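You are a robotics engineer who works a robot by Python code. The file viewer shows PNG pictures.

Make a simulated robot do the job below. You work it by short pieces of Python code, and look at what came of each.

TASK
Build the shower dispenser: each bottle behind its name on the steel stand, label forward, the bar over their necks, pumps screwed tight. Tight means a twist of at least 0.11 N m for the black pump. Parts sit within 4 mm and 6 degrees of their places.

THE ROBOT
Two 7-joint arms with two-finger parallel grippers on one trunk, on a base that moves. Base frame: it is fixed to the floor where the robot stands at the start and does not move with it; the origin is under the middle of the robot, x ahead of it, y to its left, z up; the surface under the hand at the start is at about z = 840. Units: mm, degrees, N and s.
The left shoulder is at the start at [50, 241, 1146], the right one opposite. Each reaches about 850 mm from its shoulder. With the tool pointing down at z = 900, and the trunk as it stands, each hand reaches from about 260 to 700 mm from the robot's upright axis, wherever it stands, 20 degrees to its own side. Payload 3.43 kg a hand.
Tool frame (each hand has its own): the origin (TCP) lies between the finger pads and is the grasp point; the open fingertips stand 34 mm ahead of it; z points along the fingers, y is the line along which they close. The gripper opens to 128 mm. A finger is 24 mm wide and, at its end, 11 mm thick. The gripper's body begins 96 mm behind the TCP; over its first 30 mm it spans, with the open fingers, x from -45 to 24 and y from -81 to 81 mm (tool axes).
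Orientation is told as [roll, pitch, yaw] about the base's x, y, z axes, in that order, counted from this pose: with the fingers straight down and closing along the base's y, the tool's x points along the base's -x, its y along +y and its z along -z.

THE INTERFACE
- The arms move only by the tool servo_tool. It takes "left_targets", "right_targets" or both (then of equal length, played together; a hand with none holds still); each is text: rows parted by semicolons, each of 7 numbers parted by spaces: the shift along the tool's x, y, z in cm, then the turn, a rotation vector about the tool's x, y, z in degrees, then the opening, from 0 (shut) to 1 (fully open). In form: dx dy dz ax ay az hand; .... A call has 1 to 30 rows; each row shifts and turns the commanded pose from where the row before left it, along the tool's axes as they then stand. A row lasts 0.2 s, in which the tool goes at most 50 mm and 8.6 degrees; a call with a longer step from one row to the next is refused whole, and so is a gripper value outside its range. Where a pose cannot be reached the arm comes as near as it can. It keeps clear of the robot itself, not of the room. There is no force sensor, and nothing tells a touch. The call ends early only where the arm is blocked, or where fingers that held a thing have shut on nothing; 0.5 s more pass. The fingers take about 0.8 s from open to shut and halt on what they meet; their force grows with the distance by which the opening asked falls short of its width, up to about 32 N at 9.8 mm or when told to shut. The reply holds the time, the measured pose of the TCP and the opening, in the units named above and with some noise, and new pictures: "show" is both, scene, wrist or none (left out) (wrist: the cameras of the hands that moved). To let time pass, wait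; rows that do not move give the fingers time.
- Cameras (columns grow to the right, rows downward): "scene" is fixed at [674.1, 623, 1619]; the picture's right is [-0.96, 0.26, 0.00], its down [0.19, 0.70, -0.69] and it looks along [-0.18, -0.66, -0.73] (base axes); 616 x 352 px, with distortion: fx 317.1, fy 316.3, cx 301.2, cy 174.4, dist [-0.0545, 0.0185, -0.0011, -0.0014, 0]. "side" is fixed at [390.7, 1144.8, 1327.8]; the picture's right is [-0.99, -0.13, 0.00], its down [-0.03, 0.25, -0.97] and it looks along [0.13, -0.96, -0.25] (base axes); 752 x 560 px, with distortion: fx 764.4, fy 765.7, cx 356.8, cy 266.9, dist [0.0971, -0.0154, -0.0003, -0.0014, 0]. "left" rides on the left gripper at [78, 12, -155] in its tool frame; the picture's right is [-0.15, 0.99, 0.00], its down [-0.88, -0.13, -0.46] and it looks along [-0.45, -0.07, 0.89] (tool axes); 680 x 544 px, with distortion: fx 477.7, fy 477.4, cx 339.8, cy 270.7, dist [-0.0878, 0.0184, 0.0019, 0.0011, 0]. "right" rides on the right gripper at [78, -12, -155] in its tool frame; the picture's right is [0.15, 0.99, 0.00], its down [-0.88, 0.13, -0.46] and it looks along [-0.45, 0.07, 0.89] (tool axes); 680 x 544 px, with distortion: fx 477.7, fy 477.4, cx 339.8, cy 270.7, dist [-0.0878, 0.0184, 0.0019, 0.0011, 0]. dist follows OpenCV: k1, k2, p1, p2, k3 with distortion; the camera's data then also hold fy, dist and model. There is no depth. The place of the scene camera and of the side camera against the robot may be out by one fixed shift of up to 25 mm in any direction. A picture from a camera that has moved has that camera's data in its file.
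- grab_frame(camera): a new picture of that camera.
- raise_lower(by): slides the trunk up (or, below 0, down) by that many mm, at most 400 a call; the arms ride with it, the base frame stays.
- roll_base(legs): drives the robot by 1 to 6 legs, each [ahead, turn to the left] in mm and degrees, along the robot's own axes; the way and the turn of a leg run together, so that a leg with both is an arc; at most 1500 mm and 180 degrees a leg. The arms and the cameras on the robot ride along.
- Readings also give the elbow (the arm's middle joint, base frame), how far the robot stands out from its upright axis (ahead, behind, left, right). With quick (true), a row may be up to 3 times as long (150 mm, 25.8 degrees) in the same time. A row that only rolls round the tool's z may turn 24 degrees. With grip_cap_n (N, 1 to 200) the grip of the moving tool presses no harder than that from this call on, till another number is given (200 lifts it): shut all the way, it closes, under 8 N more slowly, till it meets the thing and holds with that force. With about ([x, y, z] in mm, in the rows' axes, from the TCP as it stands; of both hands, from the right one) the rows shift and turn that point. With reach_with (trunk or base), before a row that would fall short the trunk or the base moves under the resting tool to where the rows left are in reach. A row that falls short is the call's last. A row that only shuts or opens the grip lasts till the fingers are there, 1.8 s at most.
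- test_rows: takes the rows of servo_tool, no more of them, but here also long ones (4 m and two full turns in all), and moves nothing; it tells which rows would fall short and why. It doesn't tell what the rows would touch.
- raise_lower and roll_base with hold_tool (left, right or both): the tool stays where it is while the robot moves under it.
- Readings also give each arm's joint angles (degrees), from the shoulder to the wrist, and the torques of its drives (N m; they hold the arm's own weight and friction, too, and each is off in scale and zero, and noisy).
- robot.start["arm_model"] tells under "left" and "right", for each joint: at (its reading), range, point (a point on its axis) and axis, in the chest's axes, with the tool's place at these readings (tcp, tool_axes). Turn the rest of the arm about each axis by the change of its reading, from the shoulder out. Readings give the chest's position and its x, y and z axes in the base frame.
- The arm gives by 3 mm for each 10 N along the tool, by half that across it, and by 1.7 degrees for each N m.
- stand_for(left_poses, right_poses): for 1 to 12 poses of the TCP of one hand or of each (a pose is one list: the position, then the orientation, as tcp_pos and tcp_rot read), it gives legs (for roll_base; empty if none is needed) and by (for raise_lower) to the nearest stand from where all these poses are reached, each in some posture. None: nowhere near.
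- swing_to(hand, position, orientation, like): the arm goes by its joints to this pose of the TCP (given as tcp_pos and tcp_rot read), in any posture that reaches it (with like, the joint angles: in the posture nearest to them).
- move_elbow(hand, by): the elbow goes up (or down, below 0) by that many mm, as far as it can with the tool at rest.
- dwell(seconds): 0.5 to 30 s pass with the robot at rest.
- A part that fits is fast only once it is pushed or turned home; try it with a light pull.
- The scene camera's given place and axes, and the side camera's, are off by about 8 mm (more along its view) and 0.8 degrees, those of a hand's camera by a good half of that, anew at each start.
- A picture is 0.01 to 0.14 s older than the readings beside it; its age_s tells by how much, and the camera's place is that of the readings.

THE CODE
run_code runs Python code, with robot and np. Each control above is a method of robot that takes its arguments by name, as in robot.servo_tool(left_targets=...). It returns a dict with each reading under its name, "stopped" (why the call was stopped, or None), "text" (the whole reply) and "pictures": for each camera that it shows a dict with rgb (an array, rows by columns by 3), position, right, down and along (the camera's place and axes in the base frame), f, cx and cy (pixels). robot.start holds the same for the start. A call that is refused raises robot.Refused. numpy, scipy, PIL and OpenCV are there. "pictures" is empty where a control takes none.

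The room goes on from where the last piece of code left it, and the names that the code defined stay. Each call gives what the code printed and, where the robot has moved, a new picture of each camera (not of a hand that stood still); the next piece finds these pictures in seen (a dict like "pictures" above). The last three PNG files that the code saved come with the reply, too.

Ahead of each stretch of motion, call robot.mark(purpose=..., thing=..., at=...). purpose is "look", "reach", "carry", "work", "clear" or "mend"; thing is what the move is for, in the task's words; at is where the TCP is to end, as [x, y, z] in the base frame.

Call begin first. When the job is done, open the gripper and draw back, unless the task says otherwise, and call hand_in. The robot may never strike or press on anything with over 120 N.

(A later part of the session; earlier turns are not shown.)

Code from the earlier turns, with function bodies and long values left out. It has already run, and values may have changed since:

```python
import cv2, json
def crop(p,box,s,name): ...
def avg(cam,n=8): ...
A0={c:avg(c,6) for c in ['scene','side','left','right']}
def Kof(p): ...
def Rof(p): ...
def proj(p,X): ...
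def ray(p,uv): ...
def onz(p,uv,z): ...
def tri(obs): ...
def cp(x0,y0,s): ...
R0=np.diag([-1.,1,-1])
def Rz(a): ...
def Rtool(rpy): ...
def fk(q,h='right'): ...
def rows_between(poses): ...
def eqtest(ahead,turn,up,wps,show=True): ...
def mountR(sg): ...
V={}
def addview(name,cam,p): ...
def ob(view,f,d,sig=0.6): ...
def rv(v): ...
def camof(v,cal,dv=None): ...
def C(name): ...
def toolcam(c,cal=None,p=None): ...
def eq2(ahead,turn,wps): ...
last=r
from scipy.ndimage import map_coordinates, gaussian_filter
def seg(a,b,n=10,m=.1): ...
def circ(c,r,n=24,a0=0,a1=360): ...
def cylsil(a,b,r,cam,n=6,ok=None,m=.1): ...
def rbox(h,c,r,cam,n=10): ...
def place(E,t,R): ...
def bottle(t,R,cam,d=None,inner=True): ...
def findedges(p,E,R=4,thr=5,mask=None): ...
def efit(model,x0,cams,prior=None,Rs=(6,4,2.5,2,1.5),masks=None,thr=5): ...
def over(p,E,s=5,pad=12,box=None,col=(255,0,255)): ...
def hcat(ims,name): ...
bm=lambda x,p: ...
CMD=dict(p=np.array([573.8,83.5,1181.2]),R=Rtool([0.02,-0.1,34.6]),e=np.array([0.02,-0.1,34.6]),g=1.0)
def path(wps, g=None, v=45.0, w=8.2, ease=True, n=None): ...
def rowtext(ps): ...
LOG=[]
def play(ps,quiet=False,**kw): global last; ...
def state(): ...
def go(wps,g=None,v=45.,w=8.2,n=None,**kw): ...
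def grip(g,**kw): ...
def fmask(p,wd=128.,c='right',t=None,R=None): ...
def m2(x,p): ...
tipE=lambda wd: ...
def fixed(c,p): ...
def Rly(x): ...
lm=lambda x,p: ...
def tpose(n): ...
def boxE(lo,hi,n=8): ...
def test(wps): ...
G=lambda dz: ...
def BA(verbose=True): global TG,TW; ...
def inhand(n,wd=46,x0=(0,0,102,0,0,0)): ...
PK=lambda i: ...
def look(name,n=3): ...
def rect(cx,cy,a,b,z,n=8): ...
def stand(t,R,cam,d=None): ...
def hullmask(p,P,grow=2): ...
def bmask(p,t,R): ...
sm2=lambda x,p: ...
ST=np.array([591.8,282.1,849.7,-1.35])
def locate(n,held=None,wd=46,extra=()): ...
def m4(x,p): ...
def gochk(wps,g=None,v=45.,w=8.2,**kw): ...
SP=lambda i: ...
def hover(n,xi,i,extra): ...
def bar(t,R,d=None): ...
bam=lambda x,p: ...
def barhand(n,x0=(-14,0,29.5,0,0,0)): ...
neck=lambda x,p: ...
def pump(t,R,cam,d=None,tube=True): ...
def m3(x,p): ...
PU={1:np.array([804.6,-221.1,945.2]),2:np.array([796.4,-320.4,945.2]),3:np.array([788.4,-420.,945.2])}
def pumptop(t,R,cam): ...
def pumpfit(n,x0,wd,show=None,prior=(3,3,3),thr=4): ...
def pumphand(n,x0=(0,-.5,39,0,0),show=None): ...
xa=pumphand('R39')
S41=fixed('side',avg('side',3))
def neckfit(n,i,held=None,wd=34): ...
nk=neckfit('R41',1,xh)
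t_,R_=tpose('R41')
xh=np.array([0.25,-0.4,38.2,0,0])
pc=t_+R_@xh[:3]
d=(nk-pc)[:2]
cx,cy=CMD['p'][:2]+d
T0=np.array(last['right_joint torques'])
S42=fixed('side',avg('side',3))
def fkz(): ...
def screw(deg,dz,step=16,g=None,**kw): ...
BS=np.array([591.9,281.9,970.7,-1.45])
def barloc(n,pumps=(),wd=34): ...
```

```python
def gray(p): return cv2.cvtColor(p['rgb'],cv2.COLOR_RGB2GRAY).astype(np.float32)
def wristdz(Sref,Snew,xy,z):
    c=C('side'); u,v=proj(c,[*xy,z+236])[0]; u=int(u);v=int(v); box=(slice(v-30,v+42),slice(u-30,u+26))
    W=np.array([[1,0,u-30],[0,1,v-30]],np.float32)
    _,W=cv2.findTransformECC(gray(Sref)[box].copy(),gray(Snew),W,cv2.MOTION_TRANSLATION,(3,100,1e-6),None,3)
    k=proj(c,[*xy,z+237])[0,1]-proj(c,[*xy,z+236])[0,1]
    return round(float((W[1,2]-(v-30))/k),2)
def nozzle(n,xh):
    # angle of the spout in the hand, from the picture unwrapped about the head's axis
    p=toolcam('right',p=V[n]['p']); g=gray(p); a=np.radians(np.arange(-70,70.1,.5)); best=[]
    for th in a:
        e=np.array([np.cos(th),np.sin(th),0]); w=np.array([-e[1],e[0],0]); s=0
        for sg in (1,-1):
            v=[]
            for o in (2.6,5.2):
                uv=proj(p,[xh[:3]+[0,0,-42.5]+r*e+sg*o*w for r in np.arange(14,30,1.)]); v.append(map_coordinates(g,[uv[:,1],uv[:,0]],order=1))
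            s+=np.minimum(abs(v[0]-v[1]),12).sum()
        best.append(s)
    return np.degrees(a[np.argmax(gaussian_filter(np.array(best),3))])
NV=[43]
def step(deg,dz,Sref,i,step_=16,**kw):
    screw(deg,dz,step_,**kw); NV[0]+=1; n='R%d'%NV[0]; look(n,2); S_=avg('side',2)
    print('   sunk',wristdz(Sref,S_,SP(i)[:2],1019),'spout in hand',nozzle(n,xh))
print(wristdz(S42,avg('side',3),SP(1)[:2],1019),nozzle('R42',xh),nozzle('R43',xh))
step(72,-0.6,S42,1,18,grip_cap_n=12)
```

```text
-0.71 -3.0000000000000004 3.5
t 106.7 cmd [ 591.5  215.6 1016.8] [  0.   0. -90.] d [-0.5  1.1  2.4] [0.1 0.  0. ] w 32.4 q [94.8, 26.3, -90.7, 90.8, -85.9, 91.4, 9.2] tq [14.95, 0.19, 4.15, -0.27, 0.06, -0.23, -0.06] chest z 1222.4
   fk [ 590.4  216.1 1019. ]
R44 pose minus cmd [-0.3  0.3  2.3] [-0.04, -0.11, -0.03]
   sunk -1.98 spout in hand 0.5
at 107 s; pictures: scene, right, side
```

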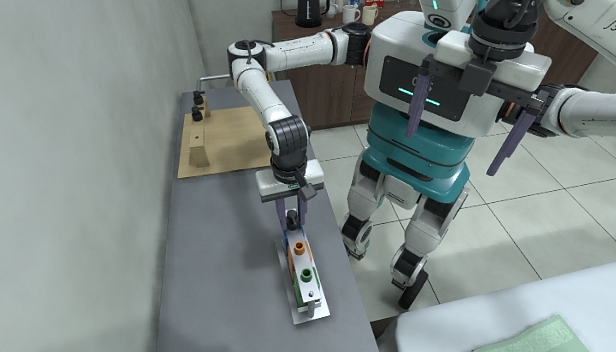

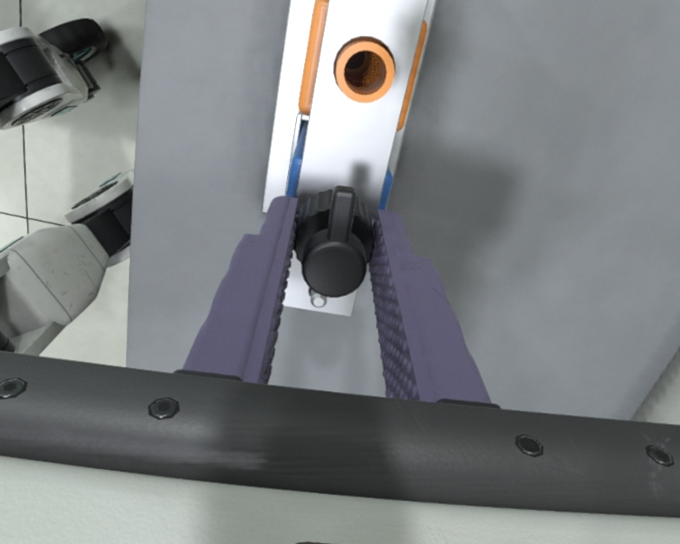

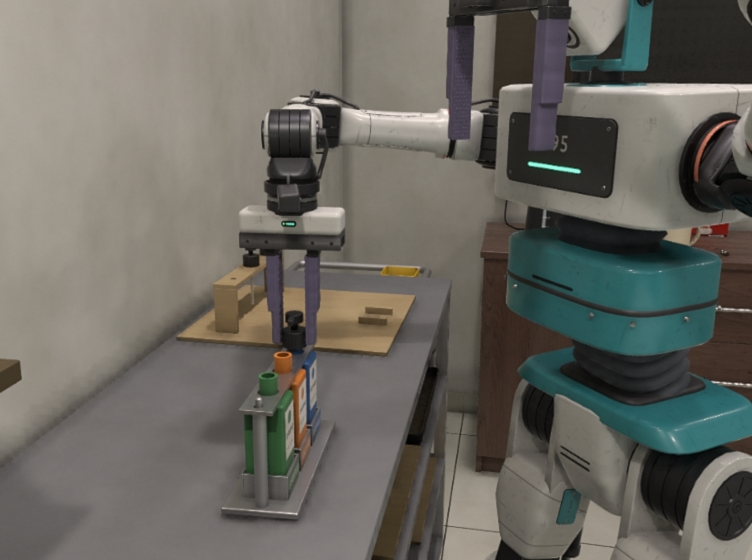

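```python
for k in range(4):
    step(39,-0.4,S42,1,20)
    if last['right_joint torques'][6]>0.06 or abs(nozzle('R%d'%NV[0],xh))>8: break
```

```text
t 107.5 cmd [ 591.5  215.6 1016.4] [   0.    0. -129.] d [-0.4  1.1  2.4] [ 0.2  0.  -0.1] w 32.4 q [95.0, 26.2, -91.1, 90.6, -85.6, 91.2, 48.1] tq [14.79, 0.29, 4.18, -0.43, 0.08, -0.26, -0.08] chest z 1222.4
   fk [ 590.4  216.2 1018.4]
R45 pose minus cmd [0.  0.1 2.6] [-0.16, -0.16, -0.02]
   sunk -2.39 spout in hand 0.5
t 108.3 cmd [ 591.5  215.6 1016. ] [   0.    0. -168.] d [-0.2  0.5  2.7] [ 0.2  0.  -0.1] w 32.4 q [96.4, 26.2, -93.1, 90.5, -84.3, 89.8, 87.0] tq [14.76, 0.11, 4.08, -0.79, 0.0, -0.23, -0.03] chest z 1222.3
   fk [ 591.3  216.3 1017.8]
R46 pose minus cmd [-0.5  0.7  2.6] [-0.16, 0.0, -0.08]
   sunk -2.93 spout in hand 0.5
t 109.1 cmd [ 591.5  215.6 1015.6] [   0.    0. -207.] d [-0.3  0.5  2.8] [ 0.2  0.  -0.2] w 32.4 q [96.8, 26.1, -93.7, 90.5, -83.9, 89.4, 126.0] tq [14.79, 0.23, 4.15, -0.65, -0.01, -0.31, -0.05] chest z 1222.2
   fk [ 590.7  216.6 1017.3]
R47 pose minus cmd [-0.8  0.4  2.5] [-0.14, 0.04, -0.23]
   sunk -3.22 spout in hand 0.5
t 110.0 cmd [ 591.5  215.6 1015.2] [   0.    0. -246.] d [-0.2  0.4  1.7] [ 0.1  0.1 -0.2] w 32.4 q [97.3, 26.2, -94.5, 90.6, -83.4, 88.8, 165.0] tq [14.94, 0.76, 4.09, -0.67, 0.07, -0.17, -0.06] chest z 1222.3
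   fk [ 590.9  216.1 1016.7]
R48 pose minus cmd [-1.   0.7  2.1] [-0.11, 0.08, -0.19]
   sunk -3.43 spout in hand 1.0
at 110 s; pictures: scene, right, side
```

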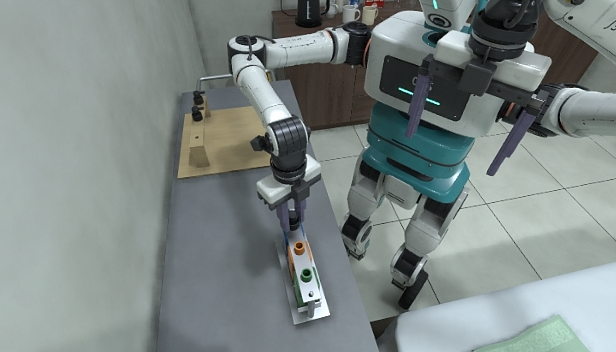

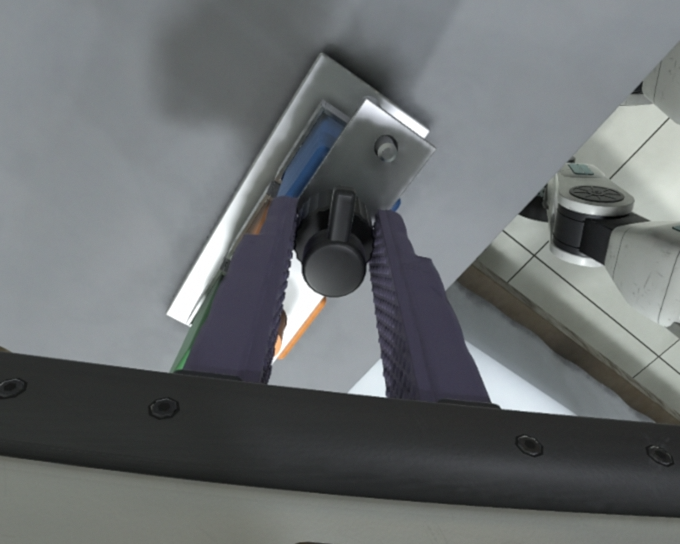

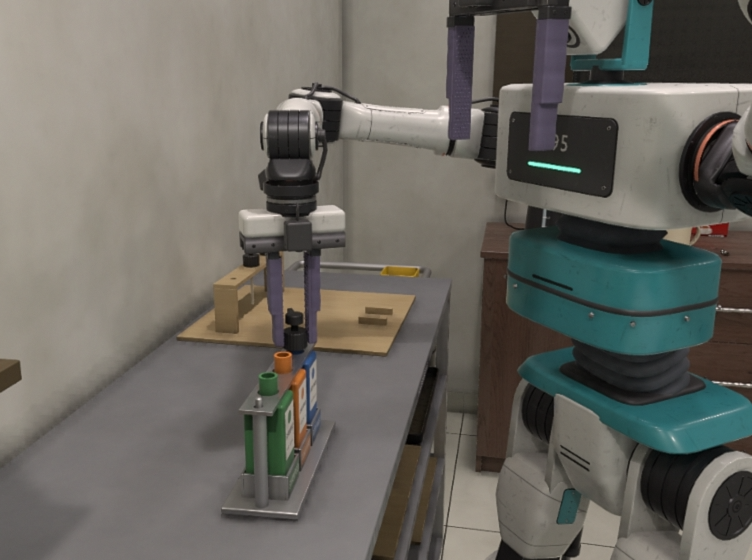

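```python
def rewind(deg,ztop,zend,wd=44,xy=None):
    x,y,z0=CMD['p']; y0=CMD['e'][2]; g=wd/128; xe,ye=(x,y) if xy is None else xy
    P=lambda x,y,z,a:(np.array([x,y,z]),Rtool([0,0,a]),g,np.array([0,0,a]))
    ps=[P(x,y,z0+1.5,y0),P(x,y,z0+1.5,y0),P(x,y,z0+1.5,y0)]
    play(ps[:1],quiet=True)
    if last['right_gripper_width']<wd-4: play(ps[:1],quiet=True)
    assert last['right_gripper_width']>wd-4
    ps=[P(x,y,(z0+ztop)/2,y0+4),P(x,y,ztop,y0+16)]; n=int(np.ceil((deg-16)/23.5))
    ps+=[P(x+(xe-x)*(i+1)/n,y+(ye-y)*(i+1)/n,ztop,y0+16+(deg-16)*(i+1)/n) for i in range(n)]
    ps+=[P(xe,ye,ztop+(zend-ztop)*f,y0+deg) for f in (.25,.75,1)]
    t=robot.test_rows(right_targets=rowtext(ps))['text']; assert t.startswith('every'),t
    play(ps)
robot.mark(purpose="work",thing="first pump",at=[591,216,1019])
rewind(333,1066,1019,xy=(591.2,215.5)); look('R49'); NV[0]=49
xp=pumpfit('R49',[590.4,215.5,978],44,'a.png',prior=(3,3,1))
```

```text
Traceback (most recent call last):
  File "code57", line 15, in <module>
    rewind(333,1066,1019,xy=(591.2,215.5)); look('R49'); NV[0]=49
    ~~~~~~^^^^^^^^^^^^^^^^^^^^^^^^^^^^^^^^
  File "code57", line 13, in rewind
    play(ps)
    ~~~~^^^^
  File "code15", line 30, in play
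    ch=ps[i:i+30]; r=robot.servo_tool(right_targets=rowtext(ch),**kw); last=r
                     ~~~~~~~~~~~~~~~~^^^^^^^^^^^^^^^^^^^^^^^^^^^^^^^^
Refused: row 2 steps farther than a row can; nothing moved
at 111 s; pictures: scene, right, side
```

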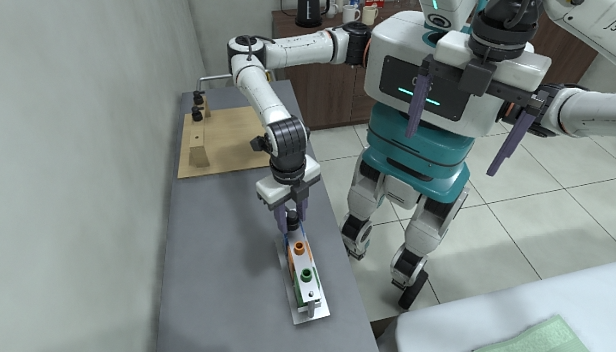

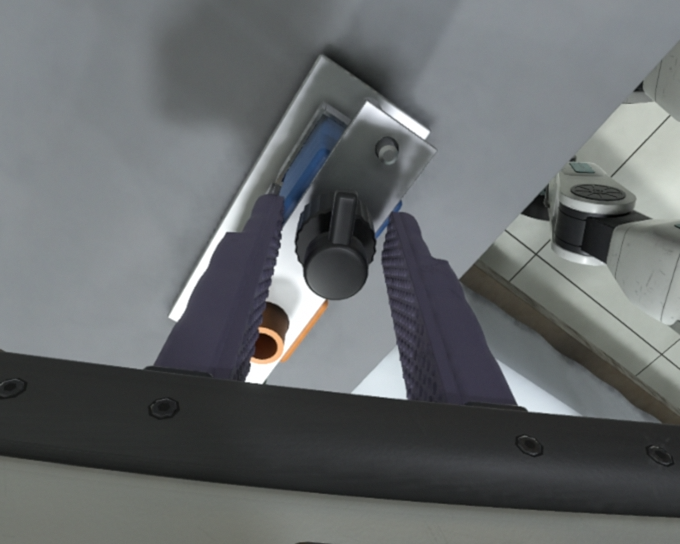

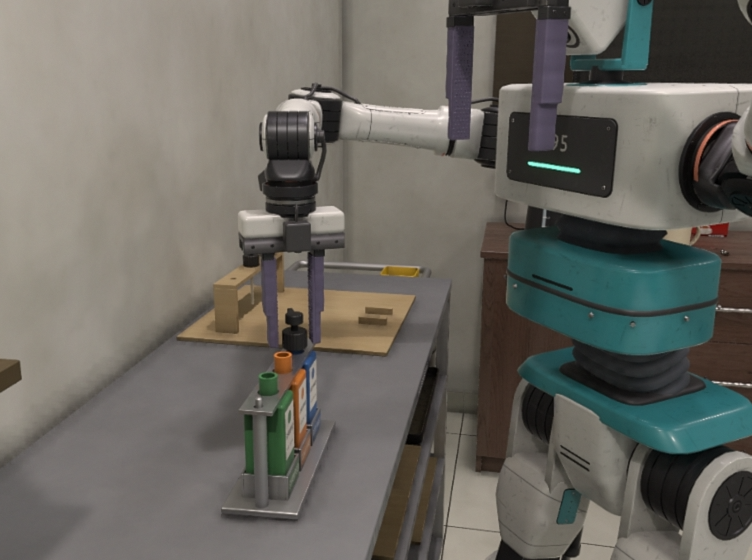

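```python
def rewind(deg,ztop,zend,wd=44,xy=None,opened=False):
    x,y,z0=CMD['p']; y0=CMD['e'][2]; g=wd/128; xe,ye=(x,y) if xy is None else xy
    P=lambda x,y,z,a:(np.array([x,y,z]),Rtool([0,0,a]),g,np.array([0,0,a]))
    if not opened: grip(g,quiet=True)
    assert last['right_gripper_width']>wd-4
    ps=[P(x,y,z0+(ztop-z0)*.45,y0+3),P(xe,ye,ztop,y0+11)]; rest=deg-11-6; n=int(np.ceil(rest/23.8))
    ps+=[P(xe,ye,ztop,y0+11+rest*(i+1)/n) for i in range(n)]
    ps+=[P(xe,ye,ztop+(zend-ztop)*f,y0+deg) for f in (.15,.7,1)]
    t=robot.test_rows(right_targets=rowtext(ps))['text']; assert t.startswith('every'),t
    play(ps)
state()
rewind(333,1066,1019,xy=(591.2,215.5),opened=True); look('R49'); NV[0]=49
xp=pumpfit('R49',[590.4,215.5,978],44,'a.png',prior=(3,3,1))
```

```text
t 110.7 cmd [ 591.5  215.6 1016.7] [   0.    0. -246.] d [-0.1  0.3 -0.6] [ 0.1  0.1 -0.3] w 44.2 q [97.2, 26.3, -94.5, 90.6, -83.4, 88.8, 165.0] tq [16.75, 0.93, 5.59, -0.61, 0.05, 0.09, -0.07] chest z 1222.2
t 114.9 cmd [ 591.2  215.5 1019. ] [ 0.  0. 87.] d [-0.2  1.2 -1.6] [ 0.2  0.1 -0.1] w 44.2 q [89.1, 26.1, -83.2, 90.8, -90.6, 96.4, -167.6] tq [16.35, 1.06, 5.4, 0.13, 0.0, -0.03, -0.06] chest z 1222.6
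R49 pose minus cmd [-0.8  1.2 -0.7] [-0.04, 0.19, -0.11]
R49 pump [591.57, 216.49, 978.45] [0.1 0.2 0.4] (59, 0.18) minus tool [  1.2  -0.2 -39.8]
at 115 s; pictures: scene, right, side, a.png
```

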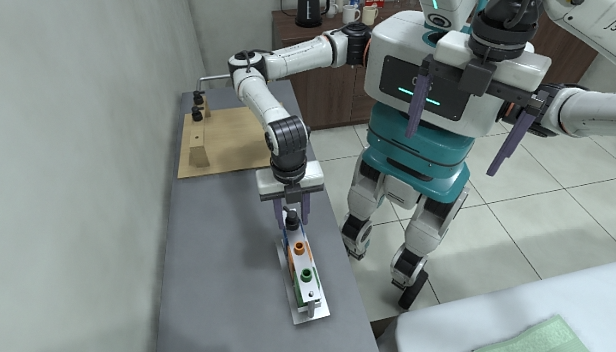

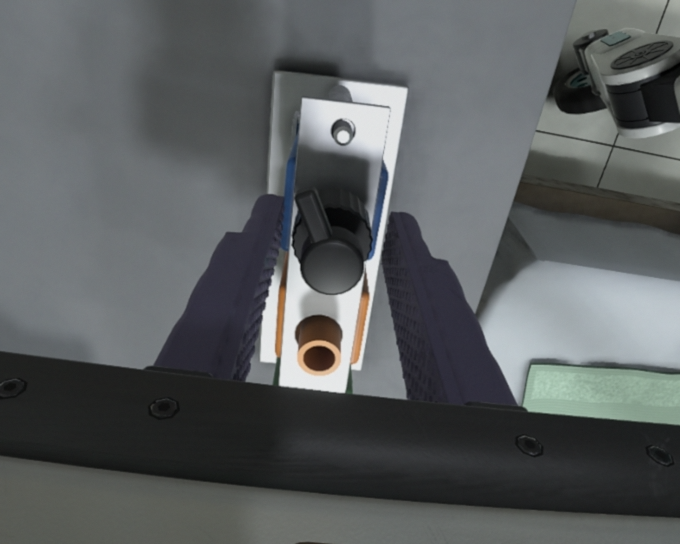

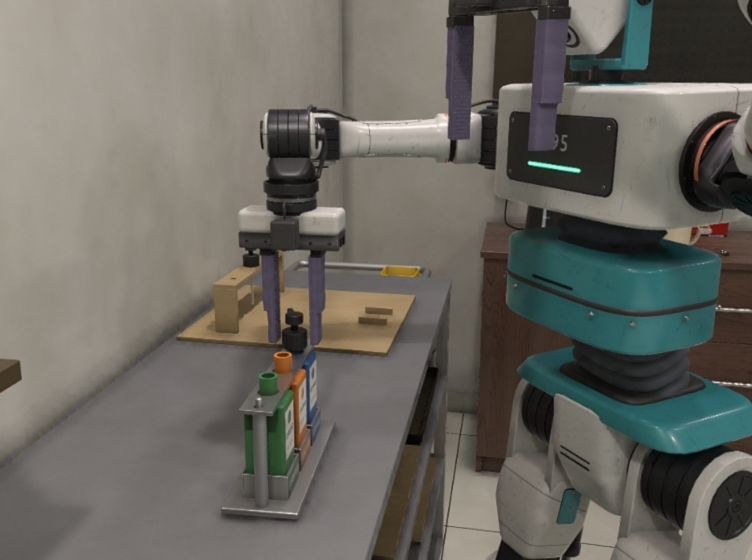

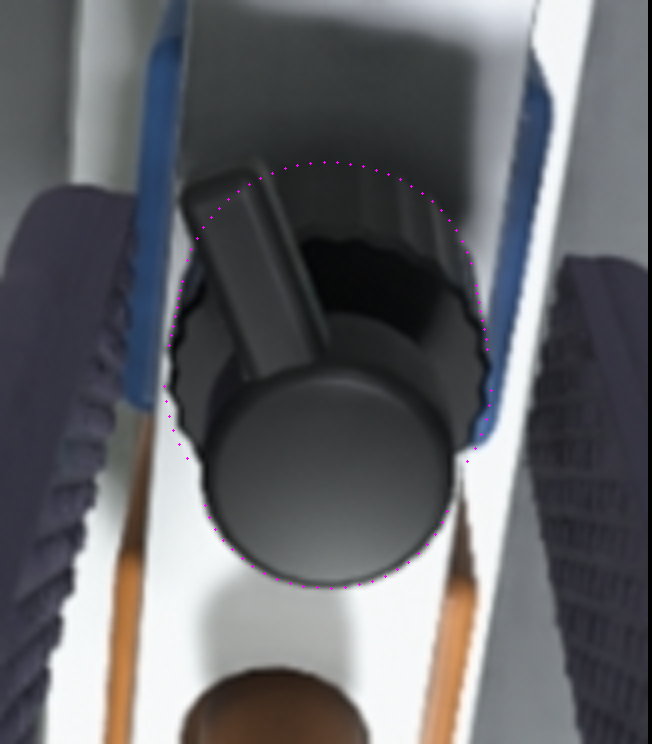

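```python
fr=[l['right_joint torques'][6] for c,l in LOG if l['time']<102]; TB=np.mean(fr); print('free j7',round(TB,3),round(np.std(fr),3),len(fr))
grip(0); xh=np.array([0.3,-0.5,39.8,0,0]); look('R50'); NV[0]=50; a0=nozzle('R50',xh); print(a0); S50=avg('side',3)
for k in range(15):
    step(22,-0.25,S50,1,23)
    if last['right_joint torques'][6]-TB>0.13 or abs(nozzle('R%d'%NV[0],xh)-a0)>7: break
```

```text
free j7 -0.105 0.04 47
t 116.6 cmd [ 591.2  215.5 1019. ] [ 0.  0. 87.] d [-0.3 -0.3  0.1] [ 0.2  0.  -0.1] w 32.6 q [89.1, 26.2, -83.1, 90.7, -90.5, 96.5, -167.7] tq [16.29, 0.59, 5.43, -0.21, 0.1, 0.04, -0.12] chest z 1222.6
R50 pose minus cmd [-0.4  0.6  0.6] [0.01, 0.2, -0.14]
-23.5
t 117.3 cmd [ 591.2  215.5 1018.8] [ 0.  0. 65.] d [-1.7 -0.1  0.9] [ 0.1 -0.3 -0.3] w 32.6 q [89.0, 26.3, -83.0, 91.3, -90.9, 96.5, -145.2] tq [16.47, 0.64, 5.08, -0.57, -0.09, 0.49, -0.15] chest z 1222.6
   fk [ 589.6  215.5 1018.2]
R51 pose minus cmd [-2.3 -0.   0.4] [0.2, -0.08, -0.29]
   sunk 0.01 spout in hand -23.5
t 118.3 cmd [ 591.2  215.5 1018.5] [ 0.  0. 43.] d [-0.2  1.4  0.7] [ 0.3 -0.1 -0.4] w 32.6 q [89.4, 26.5, -83.6, 91.2, -90.4, 95.8, -123.4] tq [16.72, 0.48, 4.9, -0.2, -0.18, 0.35, -0.07] chest z 1223.2
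   fk [ 590.5  216.3 1018.5]
R52 pose minus cmd [-0.5  1.2  0.7] [0.3, 0.11, -0.37]
   sunk 0.16 spout in hand -24.000000000000004
t 119.0 cmd [ 591.2  215.5 1018.2] [ 0.  0. 21.] d [-0.2  1.7  0.8] [0.2 0.1 0. ] w 32.6 q [89.3, 26.4, -83.5, 91.0, -90.4, 96.0, -101.8] tq [15.85, 0.4, 5.5, -0.51, 0.04, 0.16, -0.04] chest z 1223.2
   fk [ 590.6  216.  1018.3]
R53 pose minus cmd [-0.2  1.2  0.4] [0.23, 0.18, 0.06]
   sunk -0.16 spout in hand -27.0
t 119.7 cmd [ 591.2  215.5 1018. ] [ 0.  0. -1.] d [-0.7  1.   0.7] [ 0.2 -0.2 -0.1] w 32.6 q [89.2, 26.3, -83.4, 91.1, -90.8, 96.1, -79.5] tq [15.67, 1.26, 5.68, 0.12, 0.03, 0.27, -0.05] chest z 1223.2
   fk [ 590.9  216.6 1018. ]
R54 pose minus cmd [-0.8  1.6  0.8] [0.2, -0.17, -0.03]
   sunk -0.39 spout in hand -27.5
t 120.7 cmd [ 591.2  215.5 1017.8] [  0.   0. -23.] d [-0.7  1.   0.9] [ 0.  -0.1 -0.2] w 32.6 q [89.1, 26.1, -83.3, 90.9, -90.8, 96.4, -57.4] tq [15.56, 1.17, 5.5, 0.23, 0.29, 0.38, -0.11] chest z 1223.2
   fk [ 590.5  216.6 1017.8]
R55 pose minus cmd [-0.1  0.7  1.1] [0.01, -0.12, -0.24]
   sunk -0.75 spout in hand -24.5
t 121.6 cmd [ 591.2  215.5 1017.5] [  0.   0. -45.] d [-0.9  0.3 -0.1] [ 0.3  0.1 -0.2] w 32.6 q [88.8, 26.4, -83.0, 91.4, -91.1, 96.3, -35.2] tq [16.12, 0.83, 5.26, -0.1, 0.13, 0.16, -0.15] chest z 1223.2
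   fk [ 590.1  215.9 1017.3]
R56 pose minus cmd [-0.6  0.2  0.1] [0.25, -0.18, -0.2]
   sunk -0.76 spout in hand -24.000000000000004
t 122.3 cmd [ 591.2  215.5 1017.2] [  0.   0. -67.] d [-0.9  0.8 -0. ] [ 0.1 -0.1  0.1] w 32.6 q [89.6, 26.2, -84.0, 91.0, -90.4, 95.9, -13.6] tq [15.66, 0.24, 4.87, -0.46, 0.21, 0.31, -0.03] chest z 1222.9
   fk [ 590.3  216.2 1017.5]
R57 pose minus cmd [-0.3  0.7  0.3] [-0.06, -0.17, 0.13]
   sunk -0.69 spout in hand -24.5
t 123.2 cmd [ 591.2  215.5 1017. ] [  0.   0. -89.] d [-0.2  0.8  1.2] [ 0.  -0.1  0. ] w 32.6 q [89.4, 26.1, -83.7, 90.8, -90.5, 96.1, 8.3] tq [16.34, 0.46, 5.19, -0.12, 0.04, 0.09, -0.16] chest z 1222.8
   fk [ 590.5  216.7 1017.5]
R58 pose minus cmd [ 0.1 -0.2  1.4] [-0.12, 0.01, -0.04]
   sunk -0.95 spout in hand -24.5
t 124.1 cmd [ 591.2  215.5 1016.8] [   0.    0. -111.] d [-0.3  0.9  1.4] [-0.1 -0.1 -0.1] w 32.6 q [89.2, 26.1, -83.5, 90.8, -90.6, 96.2, 30.4] tq [16.42, 0.8, 5.25, 0.12, 0.06, -0.02, -0.15] chest z 1222.8
   fk [ 590.3  216.6 1017.1]
R59 pose minus cmd [-0.4  0.8  1.5] [-0.09, 0.09, -0.09]
   sunk -1.18 spout in hand -24.000000000000004
t 124.7 cmd [ 591.2  215.5 1016.5] [   0.    0. -133.] d [-0.2  1.   1.3] [-0.2 -0.1 -0.2] w 32.6 q [89.0, 26.1, -83.3, 90.7, -90.7, 96.2, 52.4] tq [15.05, 0.18, 4.94, -0.29, 0.04, 0.09, -0.16] chest z 1222.9
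   fk [ 590.4  217.1 1016.8]
R60 pose minus cmd [-0.3  0.   1.2] [-0.03, 0.22, -0.17]
   sunk -1.55 spout in hand -24.5
t 125.7 cmd [ 591.2  215.5 1016.2] [   0.    0. -155.] d [-0.5  0.3  1.5] [-0.3 -0.1 -0.1] w 32.6 q [88.8, 26.4, -83.0, 91.1, -90.8, 96.2, 74.5] tq [15.68, 0.93, 5.11, -0.12, 0.2, 0.32, -0.15] chest z 1222.8
   fk [ 590.2  216.3 1016.9]
R61 pose minus cmd [-0.1 -0.5  1.2] [0.19, 0.18, -0.13]
   sunk -1.55 spout in hand -29.500000000000004
t 126.4 cmd [ 591.2  215.5 1016. ] [   0.    0. -177.] d [-0.6  1.6  1.8] [ 0.   0.  -0.3] w 32.6 q [88.7, 26.1, -83.0, 90.9, -91.1, 96.5, 96.7] tq [16.49, 0.71, 4.71, 0.04, -0.12, 0.52, -0.06] chest z 1222.8
   fk [ 590.3  216.7 1016. ]
R62 pose minus cmd [-0.7  0.4  1.9] [-0.01, 0.02, -0.33]
   sunk -2.04 spout in hand -27.5
t 127.0 cmd [ 591.2  215.5 1015.8] [   0.    0. -199.] d [-0.7  1.1  2. ] [-0.2  0.   0. ] w 32.6 q [89.5, 26.4, -84.0, 91.2, -90.4, 95.6, 118.4] tq [15.62, 0.6, 5.38, -0.42, 0.17, 0.24, -0.1] chest z 1222.8
   fk [ 590.2  216.3 1016.5]
R63 pose minus cmd [-0.7  0.2  1.8] [0.17, -0.03, 0.05]
   sunk -1.69 spout in hand -25.5
t 127.7 cmd [ 591.2  215.5 1015.5] [   0.    0. -221.] d [-0.7  1.2  2. ] [-0.2 -0.1 -0.1] w 32.6 q [89.3, 26.4, -83.8, 91.1, -90.6, 95.7, 140.7] tq [16.09, 0.89, 5.29, 0.3, 0.08, 0.14, -0.07] chest z 1222.8
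   fk [ 590.8  216.4 1016.2]
R64 pose minus cmd [-1.5  0.5  2.3] [0.22, -0.01, -0.2]
   sunk -1.95 spout in hand -26.0
t 128.3 cmd [ 591.2  215.5 1015.2] [   0.    0. -243.] d [-0.8  1.2  2. ] [-0.1  0.  -0.4] w 32.6 q [89.1, 26.3, -83.6, 91.2, -90.8, 95.9, 162.8] tq [16.08, 0.58, 5.38, 0.19, 0.09, 0.13, -0.04] chest z 1222.8
   fk [ 590.   216.5 1015.8]
R65 pose minus cmd [-1.5  1.1  1.4] [0.13, -0.09, -0.43]
   sunk -2.07 spout in hand -26.0
at 128 s; pictures: scene, right, side
```

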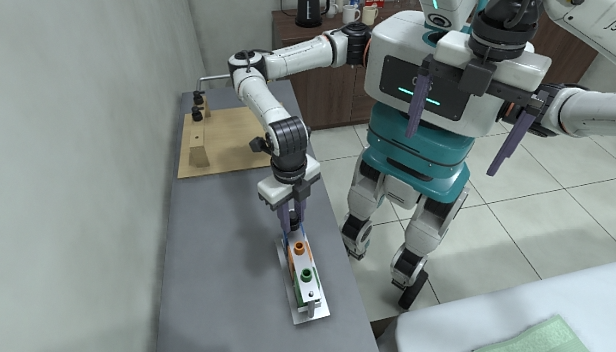

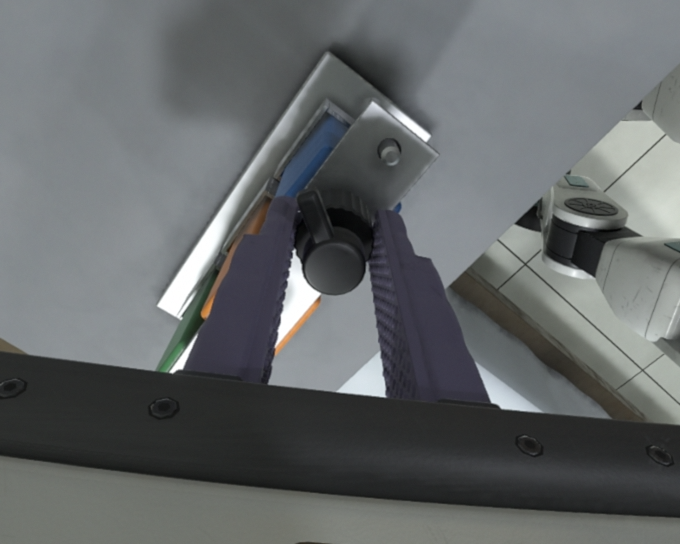

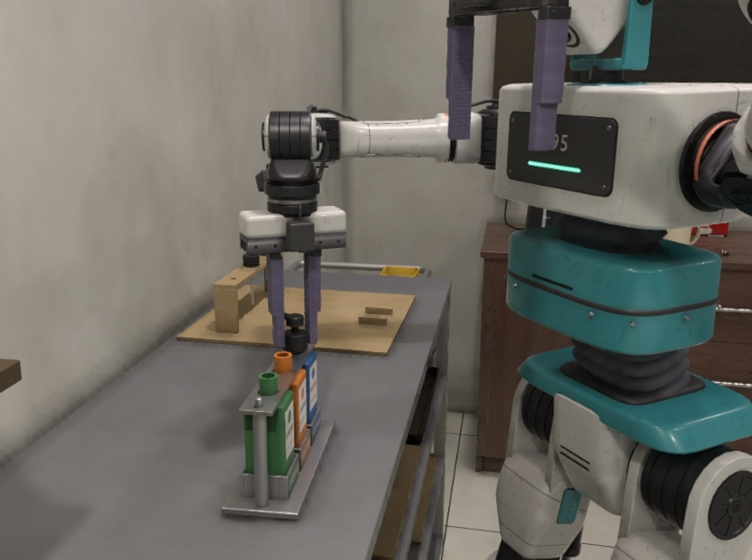

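```python
def step(deg,dz,Sref,i,step_=23,**kw):
    n=max(1,int(np.ceil(abs(deg)/step_))); p0=CMD['p'].copy(); y0=CMD['e'][2]
    play([(p0+[0,0,dz*(j+1)/n],Rtool([0,0,y0-deg*(j+1)/n]),CMD['g'],np.array([0,0,y0-deg*(j+1)/n])) for j in range(n)],quiet=True,**kw)
    NV[0]+=1; nm='R%d'%NV[0]; addview(nm,'right',avg('right',2)); V[nm]['t']=(V[nm]['t']+np.array(last['right_tcp_pos']))/2; S_=avg('side',2); tq=last['right_joint torques']
    print(nm,'yaw',round(CMD['e'][2]),'lag',round((last['right_tcp_rot'][2]-CMD['e'][2]+180)%360-180,1),'j7',last['right_joint angles'][6],'twist',round(tq[6]-TB,2),'j1',tq[0],'w',last['right_gripper_width'],'fk',fkz(),'sunk',wristdz(Sref,S_,SP(i)[:2],1019))
    return tq[6]-TB
rewind(235,1063,1016.5,xy=(591.2,215.5)); look('R66'); NV[0]=66
xp=pumpfit('R66',[590.6,216,975.7],44,'a.png',prior=(3,3,1))
grip(0); look('R67'); NV[0]=67; S67=avg('side',3)
for k in range(10):
    if step(23,-0.19,S67,1)>0.12: break
hcat([V['R%d'%i]['p']['rgb'][150:370,250:420] for i in range(67,NV[0]+1)],'b.png')
```

```text
t 132.4 cmd [ 591.2  215.5 1016.5] [ 0.  0. -8.] d [-0.4  0.6  0.6] [0.  0.1 0.1] w 44.5 q [86.9, 25.9, -80.4, 90.8, -92.6, 98.3, -72.9] tq [16.02, 0.97, 5.47, 0.18, 0.07, -0.01, -0.08] chest z 1222.8
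R66 pose minus cmd [-0.3  0.6  0.1] [-0.01, 0.06, 0.17]
R66 pump [590.59, 216.38, 975.14] [0.2 0.1 0.4] (75, 0.19) minus tool [ -0.4   0.2 -41.4]
t 134.3 cmd [ 591.2  215.5 1016.5] [ 0.  0. -8.] d [-0.3  0.6  0.7] [0.  0.1 0.1] w 32.3 q [86.9, 25.9, -80.4, 90.8, -92.6, 98.3, -72.9] tq [16.26, 0.6, 5.43, 0.09, 0.13, 0.06, -0.1] chest z 1222.8
R67 pose minus cmd [-0.2  0.6  0.1] [0.01, 0.06, 0.17]
R68 yaw -31 lag -0.1 j7 -49.9 twist -0.01 j1 16.14 w 32.3 fk [ 590.6  216.3 1016.8] sunk -0.19
R69 yaw -54 lag -0.2 j7 -26.9 twist 0.09 j1 16.03 w 32.3 fk [ 591.3  216.5 1016.7] sunk -0.41
R70 yaw -77 lag 0.0 j7 -3.7 twist -0.02 j1 16.49 w 32.1 fk [ 591.3  216.3 1016.4] sunk -0.6
R71 yaw -100 lag 0.2 j7 19.0 twist 0.23 j1 15.79 w 32.6 fk [ 589.7  217.3 1016.3] sunk -0.61
at 138 s; pictures: scene, right, side, a.png, b.png
```

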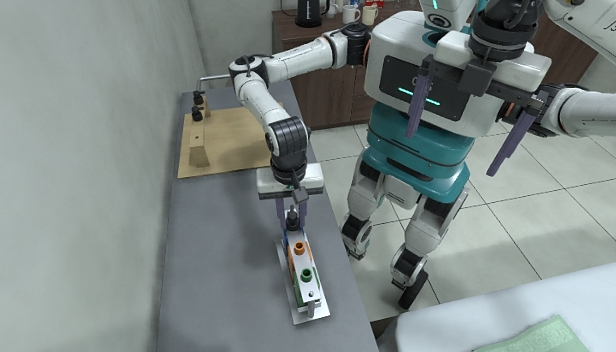

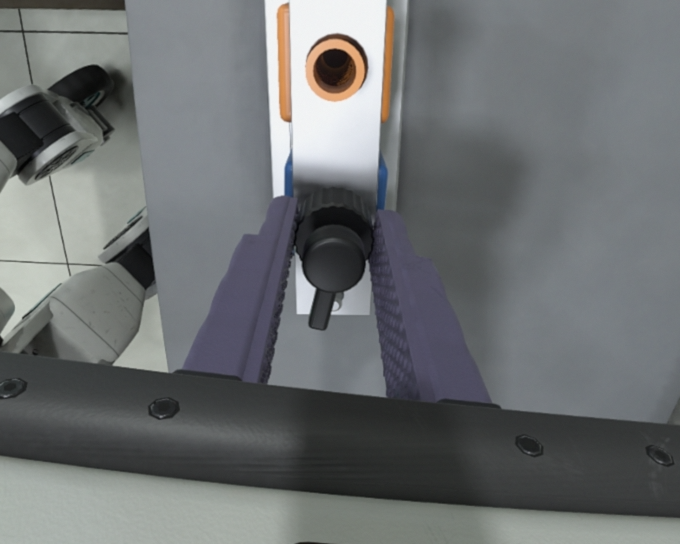

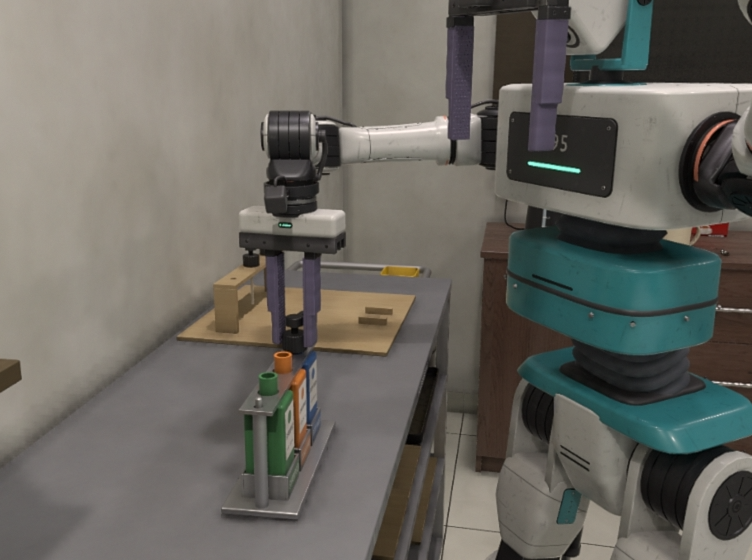

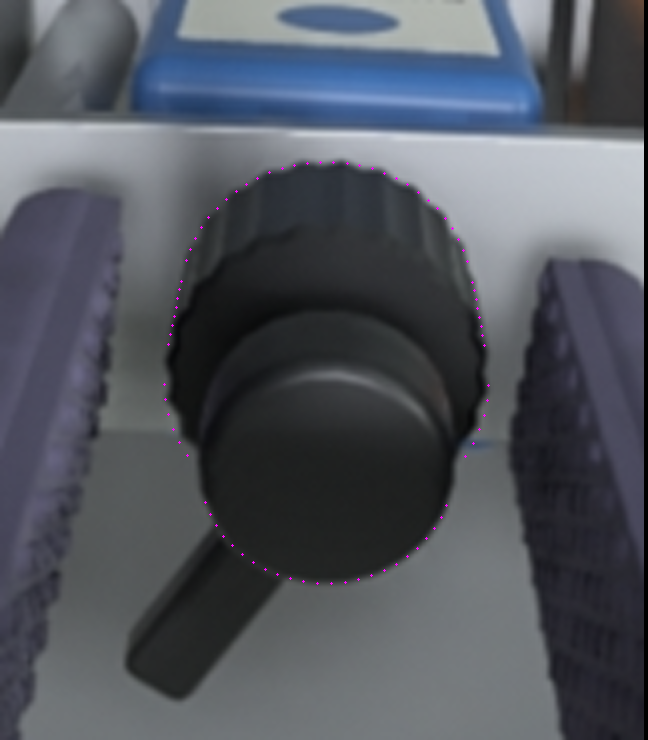

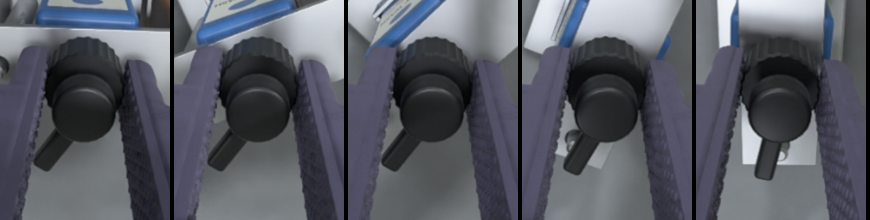

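```python
def spout(n,zc,c=(0.2,-0.45),rng=(110,250)):
    # spout's angle in the hand (dark bar against the background), and its azimuth in the room
    p=toolcam('right',p=V[n]['p']); g=gray(p); a=np.radians(np.arange(rng[0],rng[1],.25)); sc=[]
    for th in a:
        e=np.array([np.cos(th),np.sin(th),0]); w=np.array([-e[1],e[0],0]); s=0
        for o,k in ((-5.4,1),(-3.4,-1),(3.4,-1),(5.4,1)):
            uv=proj(p,[np.array([c[0],c[1],zc-41])+r*e+o*w for r in np.arange(17,30,1.)]); s+=k*np.minimum(map_coordinates(g,[uv[:,1],uv[:,0]],order=1),90).sum()
        sc.append(s)
    th=np.degrees(a[np.argmax(gaussian_filter(np.array(sc),4))]); e=V[n]['R']@[np.cos(np.radians(th)),np.sin(np.radians(th)),0]
    return round(th,1),round(np.degrees(np.arctan2(e[1],e[0])),1)
for k in range(2): step(10,0,S67,1,5)
for i in range(67,NV[0]+1): print(i,spout('R%d'%i,41.3))
hcat([V['R%d'%i]['p']['rgb'][150:370,250:420] for i in range(69,NV[0]+1)],'b.png')
def standcheck():
    addview('Lx','left',avg('left',3)); cs=[fixed('side',avg('side',3)),fixed('scene',avg('scene',3)),C('Lx')]
    m=lambda x,p:place(rect(0,0,44.1,117.3,0,24),np.array(x[:3]),Rz(x[3]))
    x,sd,q=efit(m,ST,cs[1:],prior=[3,3,.3,2],masks=[None,fmask(cs[2],128,'left')],Rs=(3,2,1.5)); print('stand moved',np.round(x-ST,2).tolist(),q)
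standcheck()
```

```text
R72 yaw -110 lag 0.0 j7 29.1 twist 0.15 j1 15.85 w 32.6 fk [ 589.9  217.7 1016.4] sunk -0.86
R73 yaw -120 lag 0.3 j7 39.1 twist 0.26 j1 15.57 w 31.8 fk [ 589.6  216.5 1016.1] sunk -0.79
67 (np.float64(208.5), np.float64(-36.3))
68 (np.float64(208.5), np.float64(-59.5))
69 (np.float64(208.2), np.float64(-82.4))
70 (np.float64(200.5), np.float64(-97.5))
71 (np.float64(185.0), np.float64(-104.8))
72 (np.float64(174.2), np.float64(-104.2))
73 (np.float64(164.0), np.float64(-103.6))
stand moved [-0.75, 1.43, -0.08, 0.09] (150, 0.19)
at 139 s; pictures: scene, right, side, b.png
```

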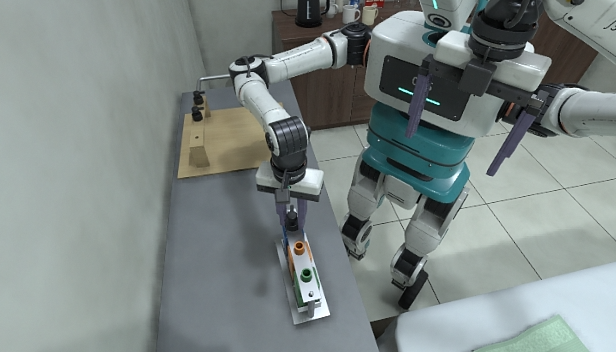

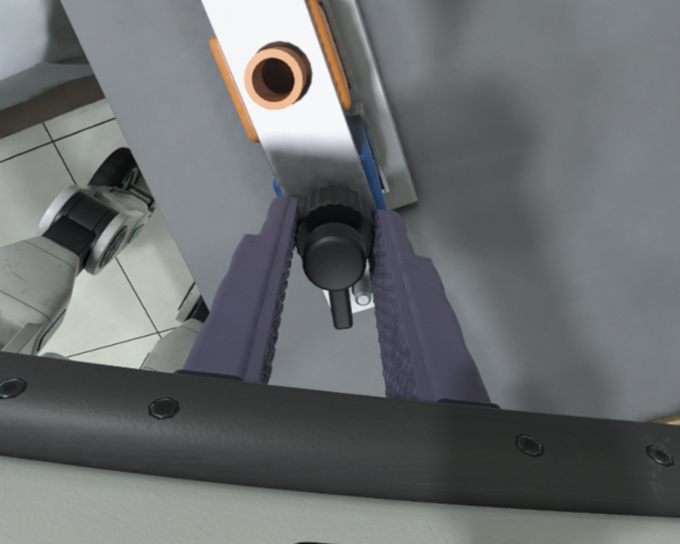

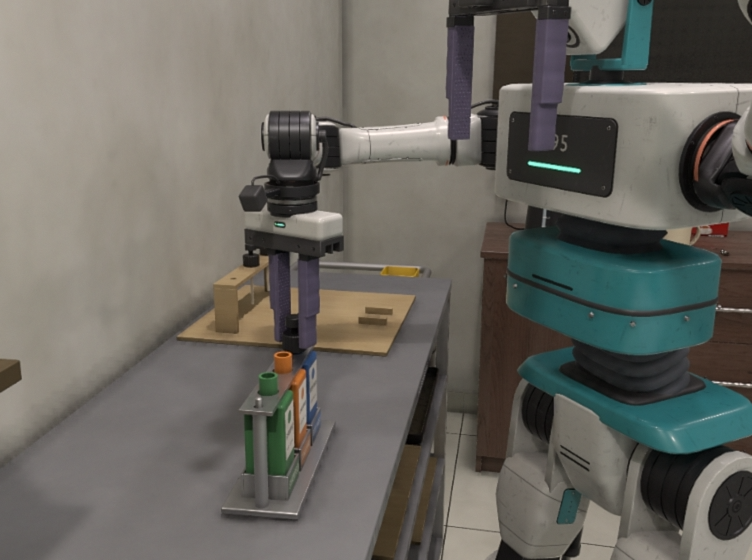

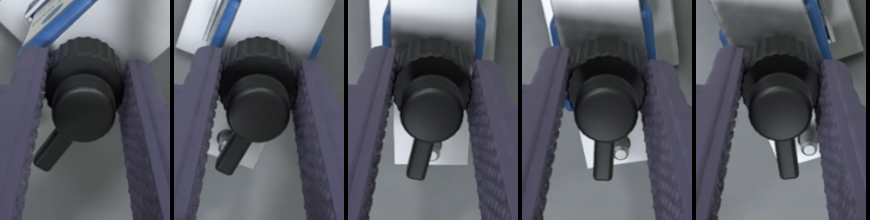

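```python
robot.mark(purpose="clear",thing="first pump",at=[591,216,1016])
grip(52/128,quiet=True,grip_cap_n=200)
robot.mark(purpose="reach",thing="second pump",at=[797,-320,984])
gochk([(591.4,215,1064,-116),(605,180,1082,-106),(700,-70,1078,-58),(790,-302,1052,-9),(797,-320.2,1025,-5.4),(797,-320.2,995,-5.4)]); look('R74'); NV[0]=74
xp=pumpfit('R74',PU[2],52,prior=(3,3,.7)); PU[3]=pumpfit('R74',PU[3],52,prior=(3,3,.5))
S74=avg('side',4); hcat([over(fixed('side',S_),stand(ST[:3],Rz(ST[3]),C('side')['position'])[:96],5,box=(215,300,345,525)) for S_ in (A0['side'],S74)],'a.png')
```

```text
t 143.6 cmd [ 797.  -320.2  995. ] [ 0.   0.  -5.4] d [-1.2  0.3  1.3] [ 0.1 -0.2  0. ] w 51.8 q [81.0, 91.3, -79.6, 74.4, -90.2, 91.2, -156.7] tq [7.0, 2.57, 5.41, -0.61, -0.08, 0.07, -0.17] chest z 1222.2
R74 pose minus cmd [-0.9 -0.1  1.6] [0.11, -0.2, 0.01]
R74 pump [797.35, -319.62, 945.59] [0.2 0.1 0.4] (73, 0.35) minus tool [  1.2   0.6 -51. ]
R74 pump [788.48, -419.69, 946.11] [0.1 0.2 0.3] (70, 0.24) minus tool [ -7.6 -99.4 -50.5]
at 144 s; pictures: scene, right, side, a.png
```

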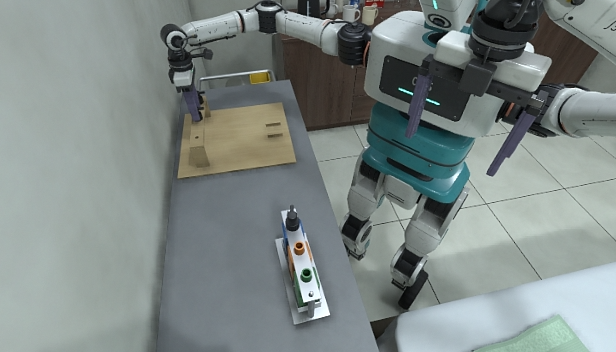

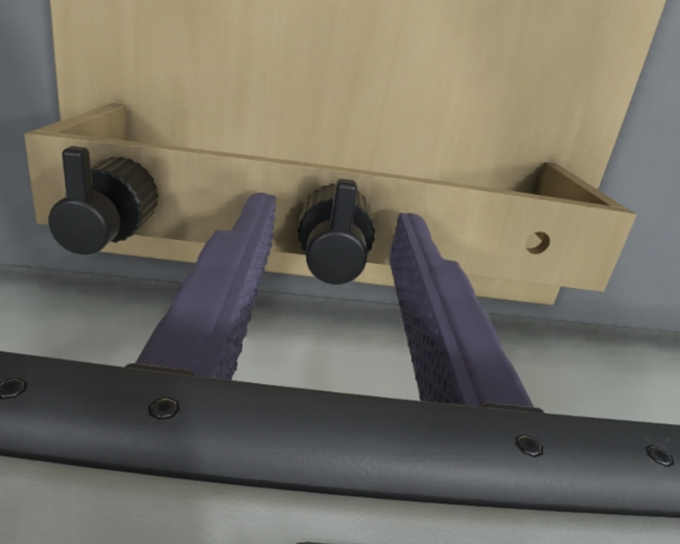

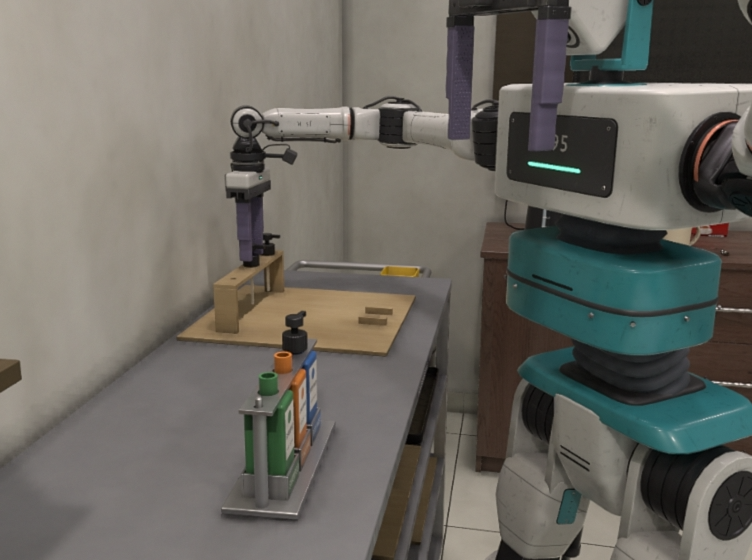

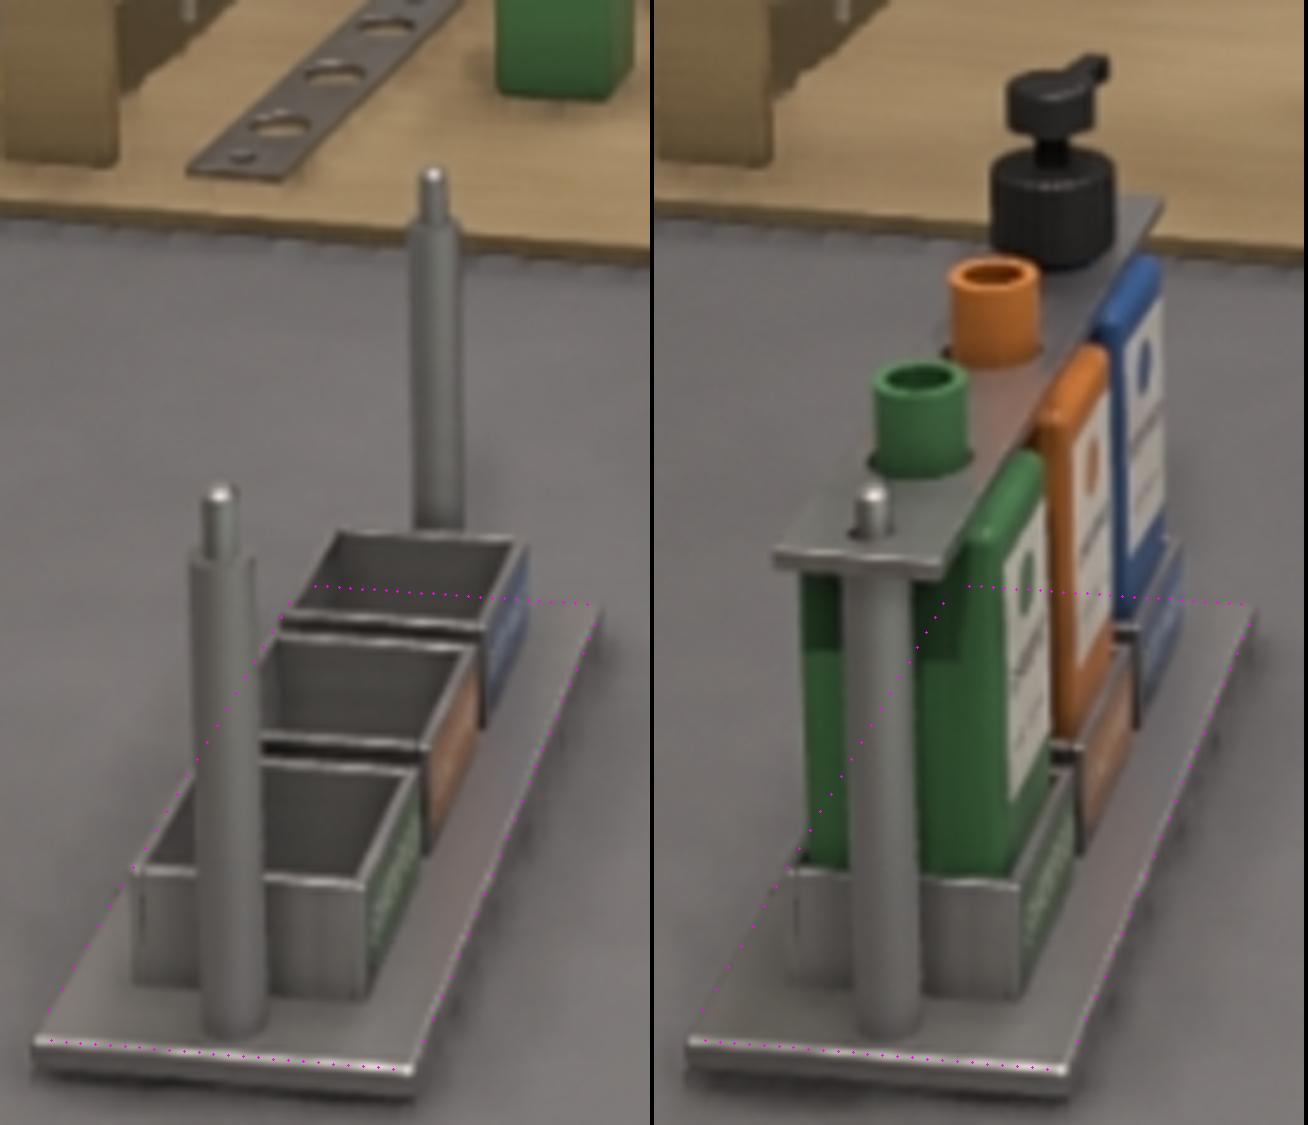

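```python
go([(798.2,-319.2,983.5,-5.4)],v=8,quiet=True); grip(0); look('R75'); xa=pumphand('R75')
robot.mark(purpose="carry",thing="second pump",at=[592,282,1020])
go([(798.2,-319.2,1003,-5.4)],v=10,quiet=True); look('R76'); xh=pumphand('R76',xa)
assert abs(xh[2]-xa[2])<1.5
gochk([(798.2,-319.2,1078,-5.4),(792,-284,1106,-5),(695,110,1130,-1),(628,268,1130,1),(592.4,281.6,1121,1)],v=40)
look('R77'); xh=(pumphand('R77',xa,'a.png')+xh+xa)/3; NV[0]=77
nk=neckfit('R77',2,xh); neckfit('R77',3,xh); t_,R_=tpose('R77'); pc=t_+R_@xh[:3]; print('pump',pc,'need',nk-pc)
```

```text
t 145.4 cmd [ 798.2 -319.2  983.5] [ 0.   0.  -5.4] d [-1.4 -0.2  0.6] [ 0.1 -0.2 -0.1] w 31.7 q [79.7, 91.0, -80.4, 74.2, -89.7, 89.2, -156.6] tq [6.46, 3.14, 5.2, -0.48, 0.11, 0.05, -0.14] chest z 1222.2
R75 pose minus cmd [-0.8 -0.1  0.9] [0.11, -0.26, -0.03]
R75 pump in hand [0.83, -0.55, 38.34, -0.13, 0.0] (53, 0.14)
R76 pose minus cmd [-1.4 -0.4  2. ] [0.07, -0.26, -0.12]
R76 pump in hand [0.92, -0.43, 38.2, -0.01, -0.02] (53, 0.14)
t 150.6 cmd [ 592.4  281.6 1121. ] [0. 0. 1.] d [-1.9  0.1  0.5] [ 0.   0.  -0.3] w 31.7 q [103.5, 11.8, -85.7, 68.4, -80.2, 101.3, -87.9] tq [16.98, 1.56, 5.0, -1.42, 0.19, 0.0, -0.15] chest z 1222.3
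R77 pose minus cmd [-1.1  0.3  0.4] [-0.01, -0.03, -0.24]
R77 pump in hand [0.91, -0.4, 38.23, 0.02, 0.11] (52, 0.14)
R77 neck 2 [590.4 282.3 990.7] (57, 0.14)
R77 neck 3 [592.4 349.1 990.6] (70, 0.12)
pump [ 590.4  281.4 1083.1] need [ -0.    0.9 -92.5]
at 151 s; pictures: scene, right, side, a.png
```

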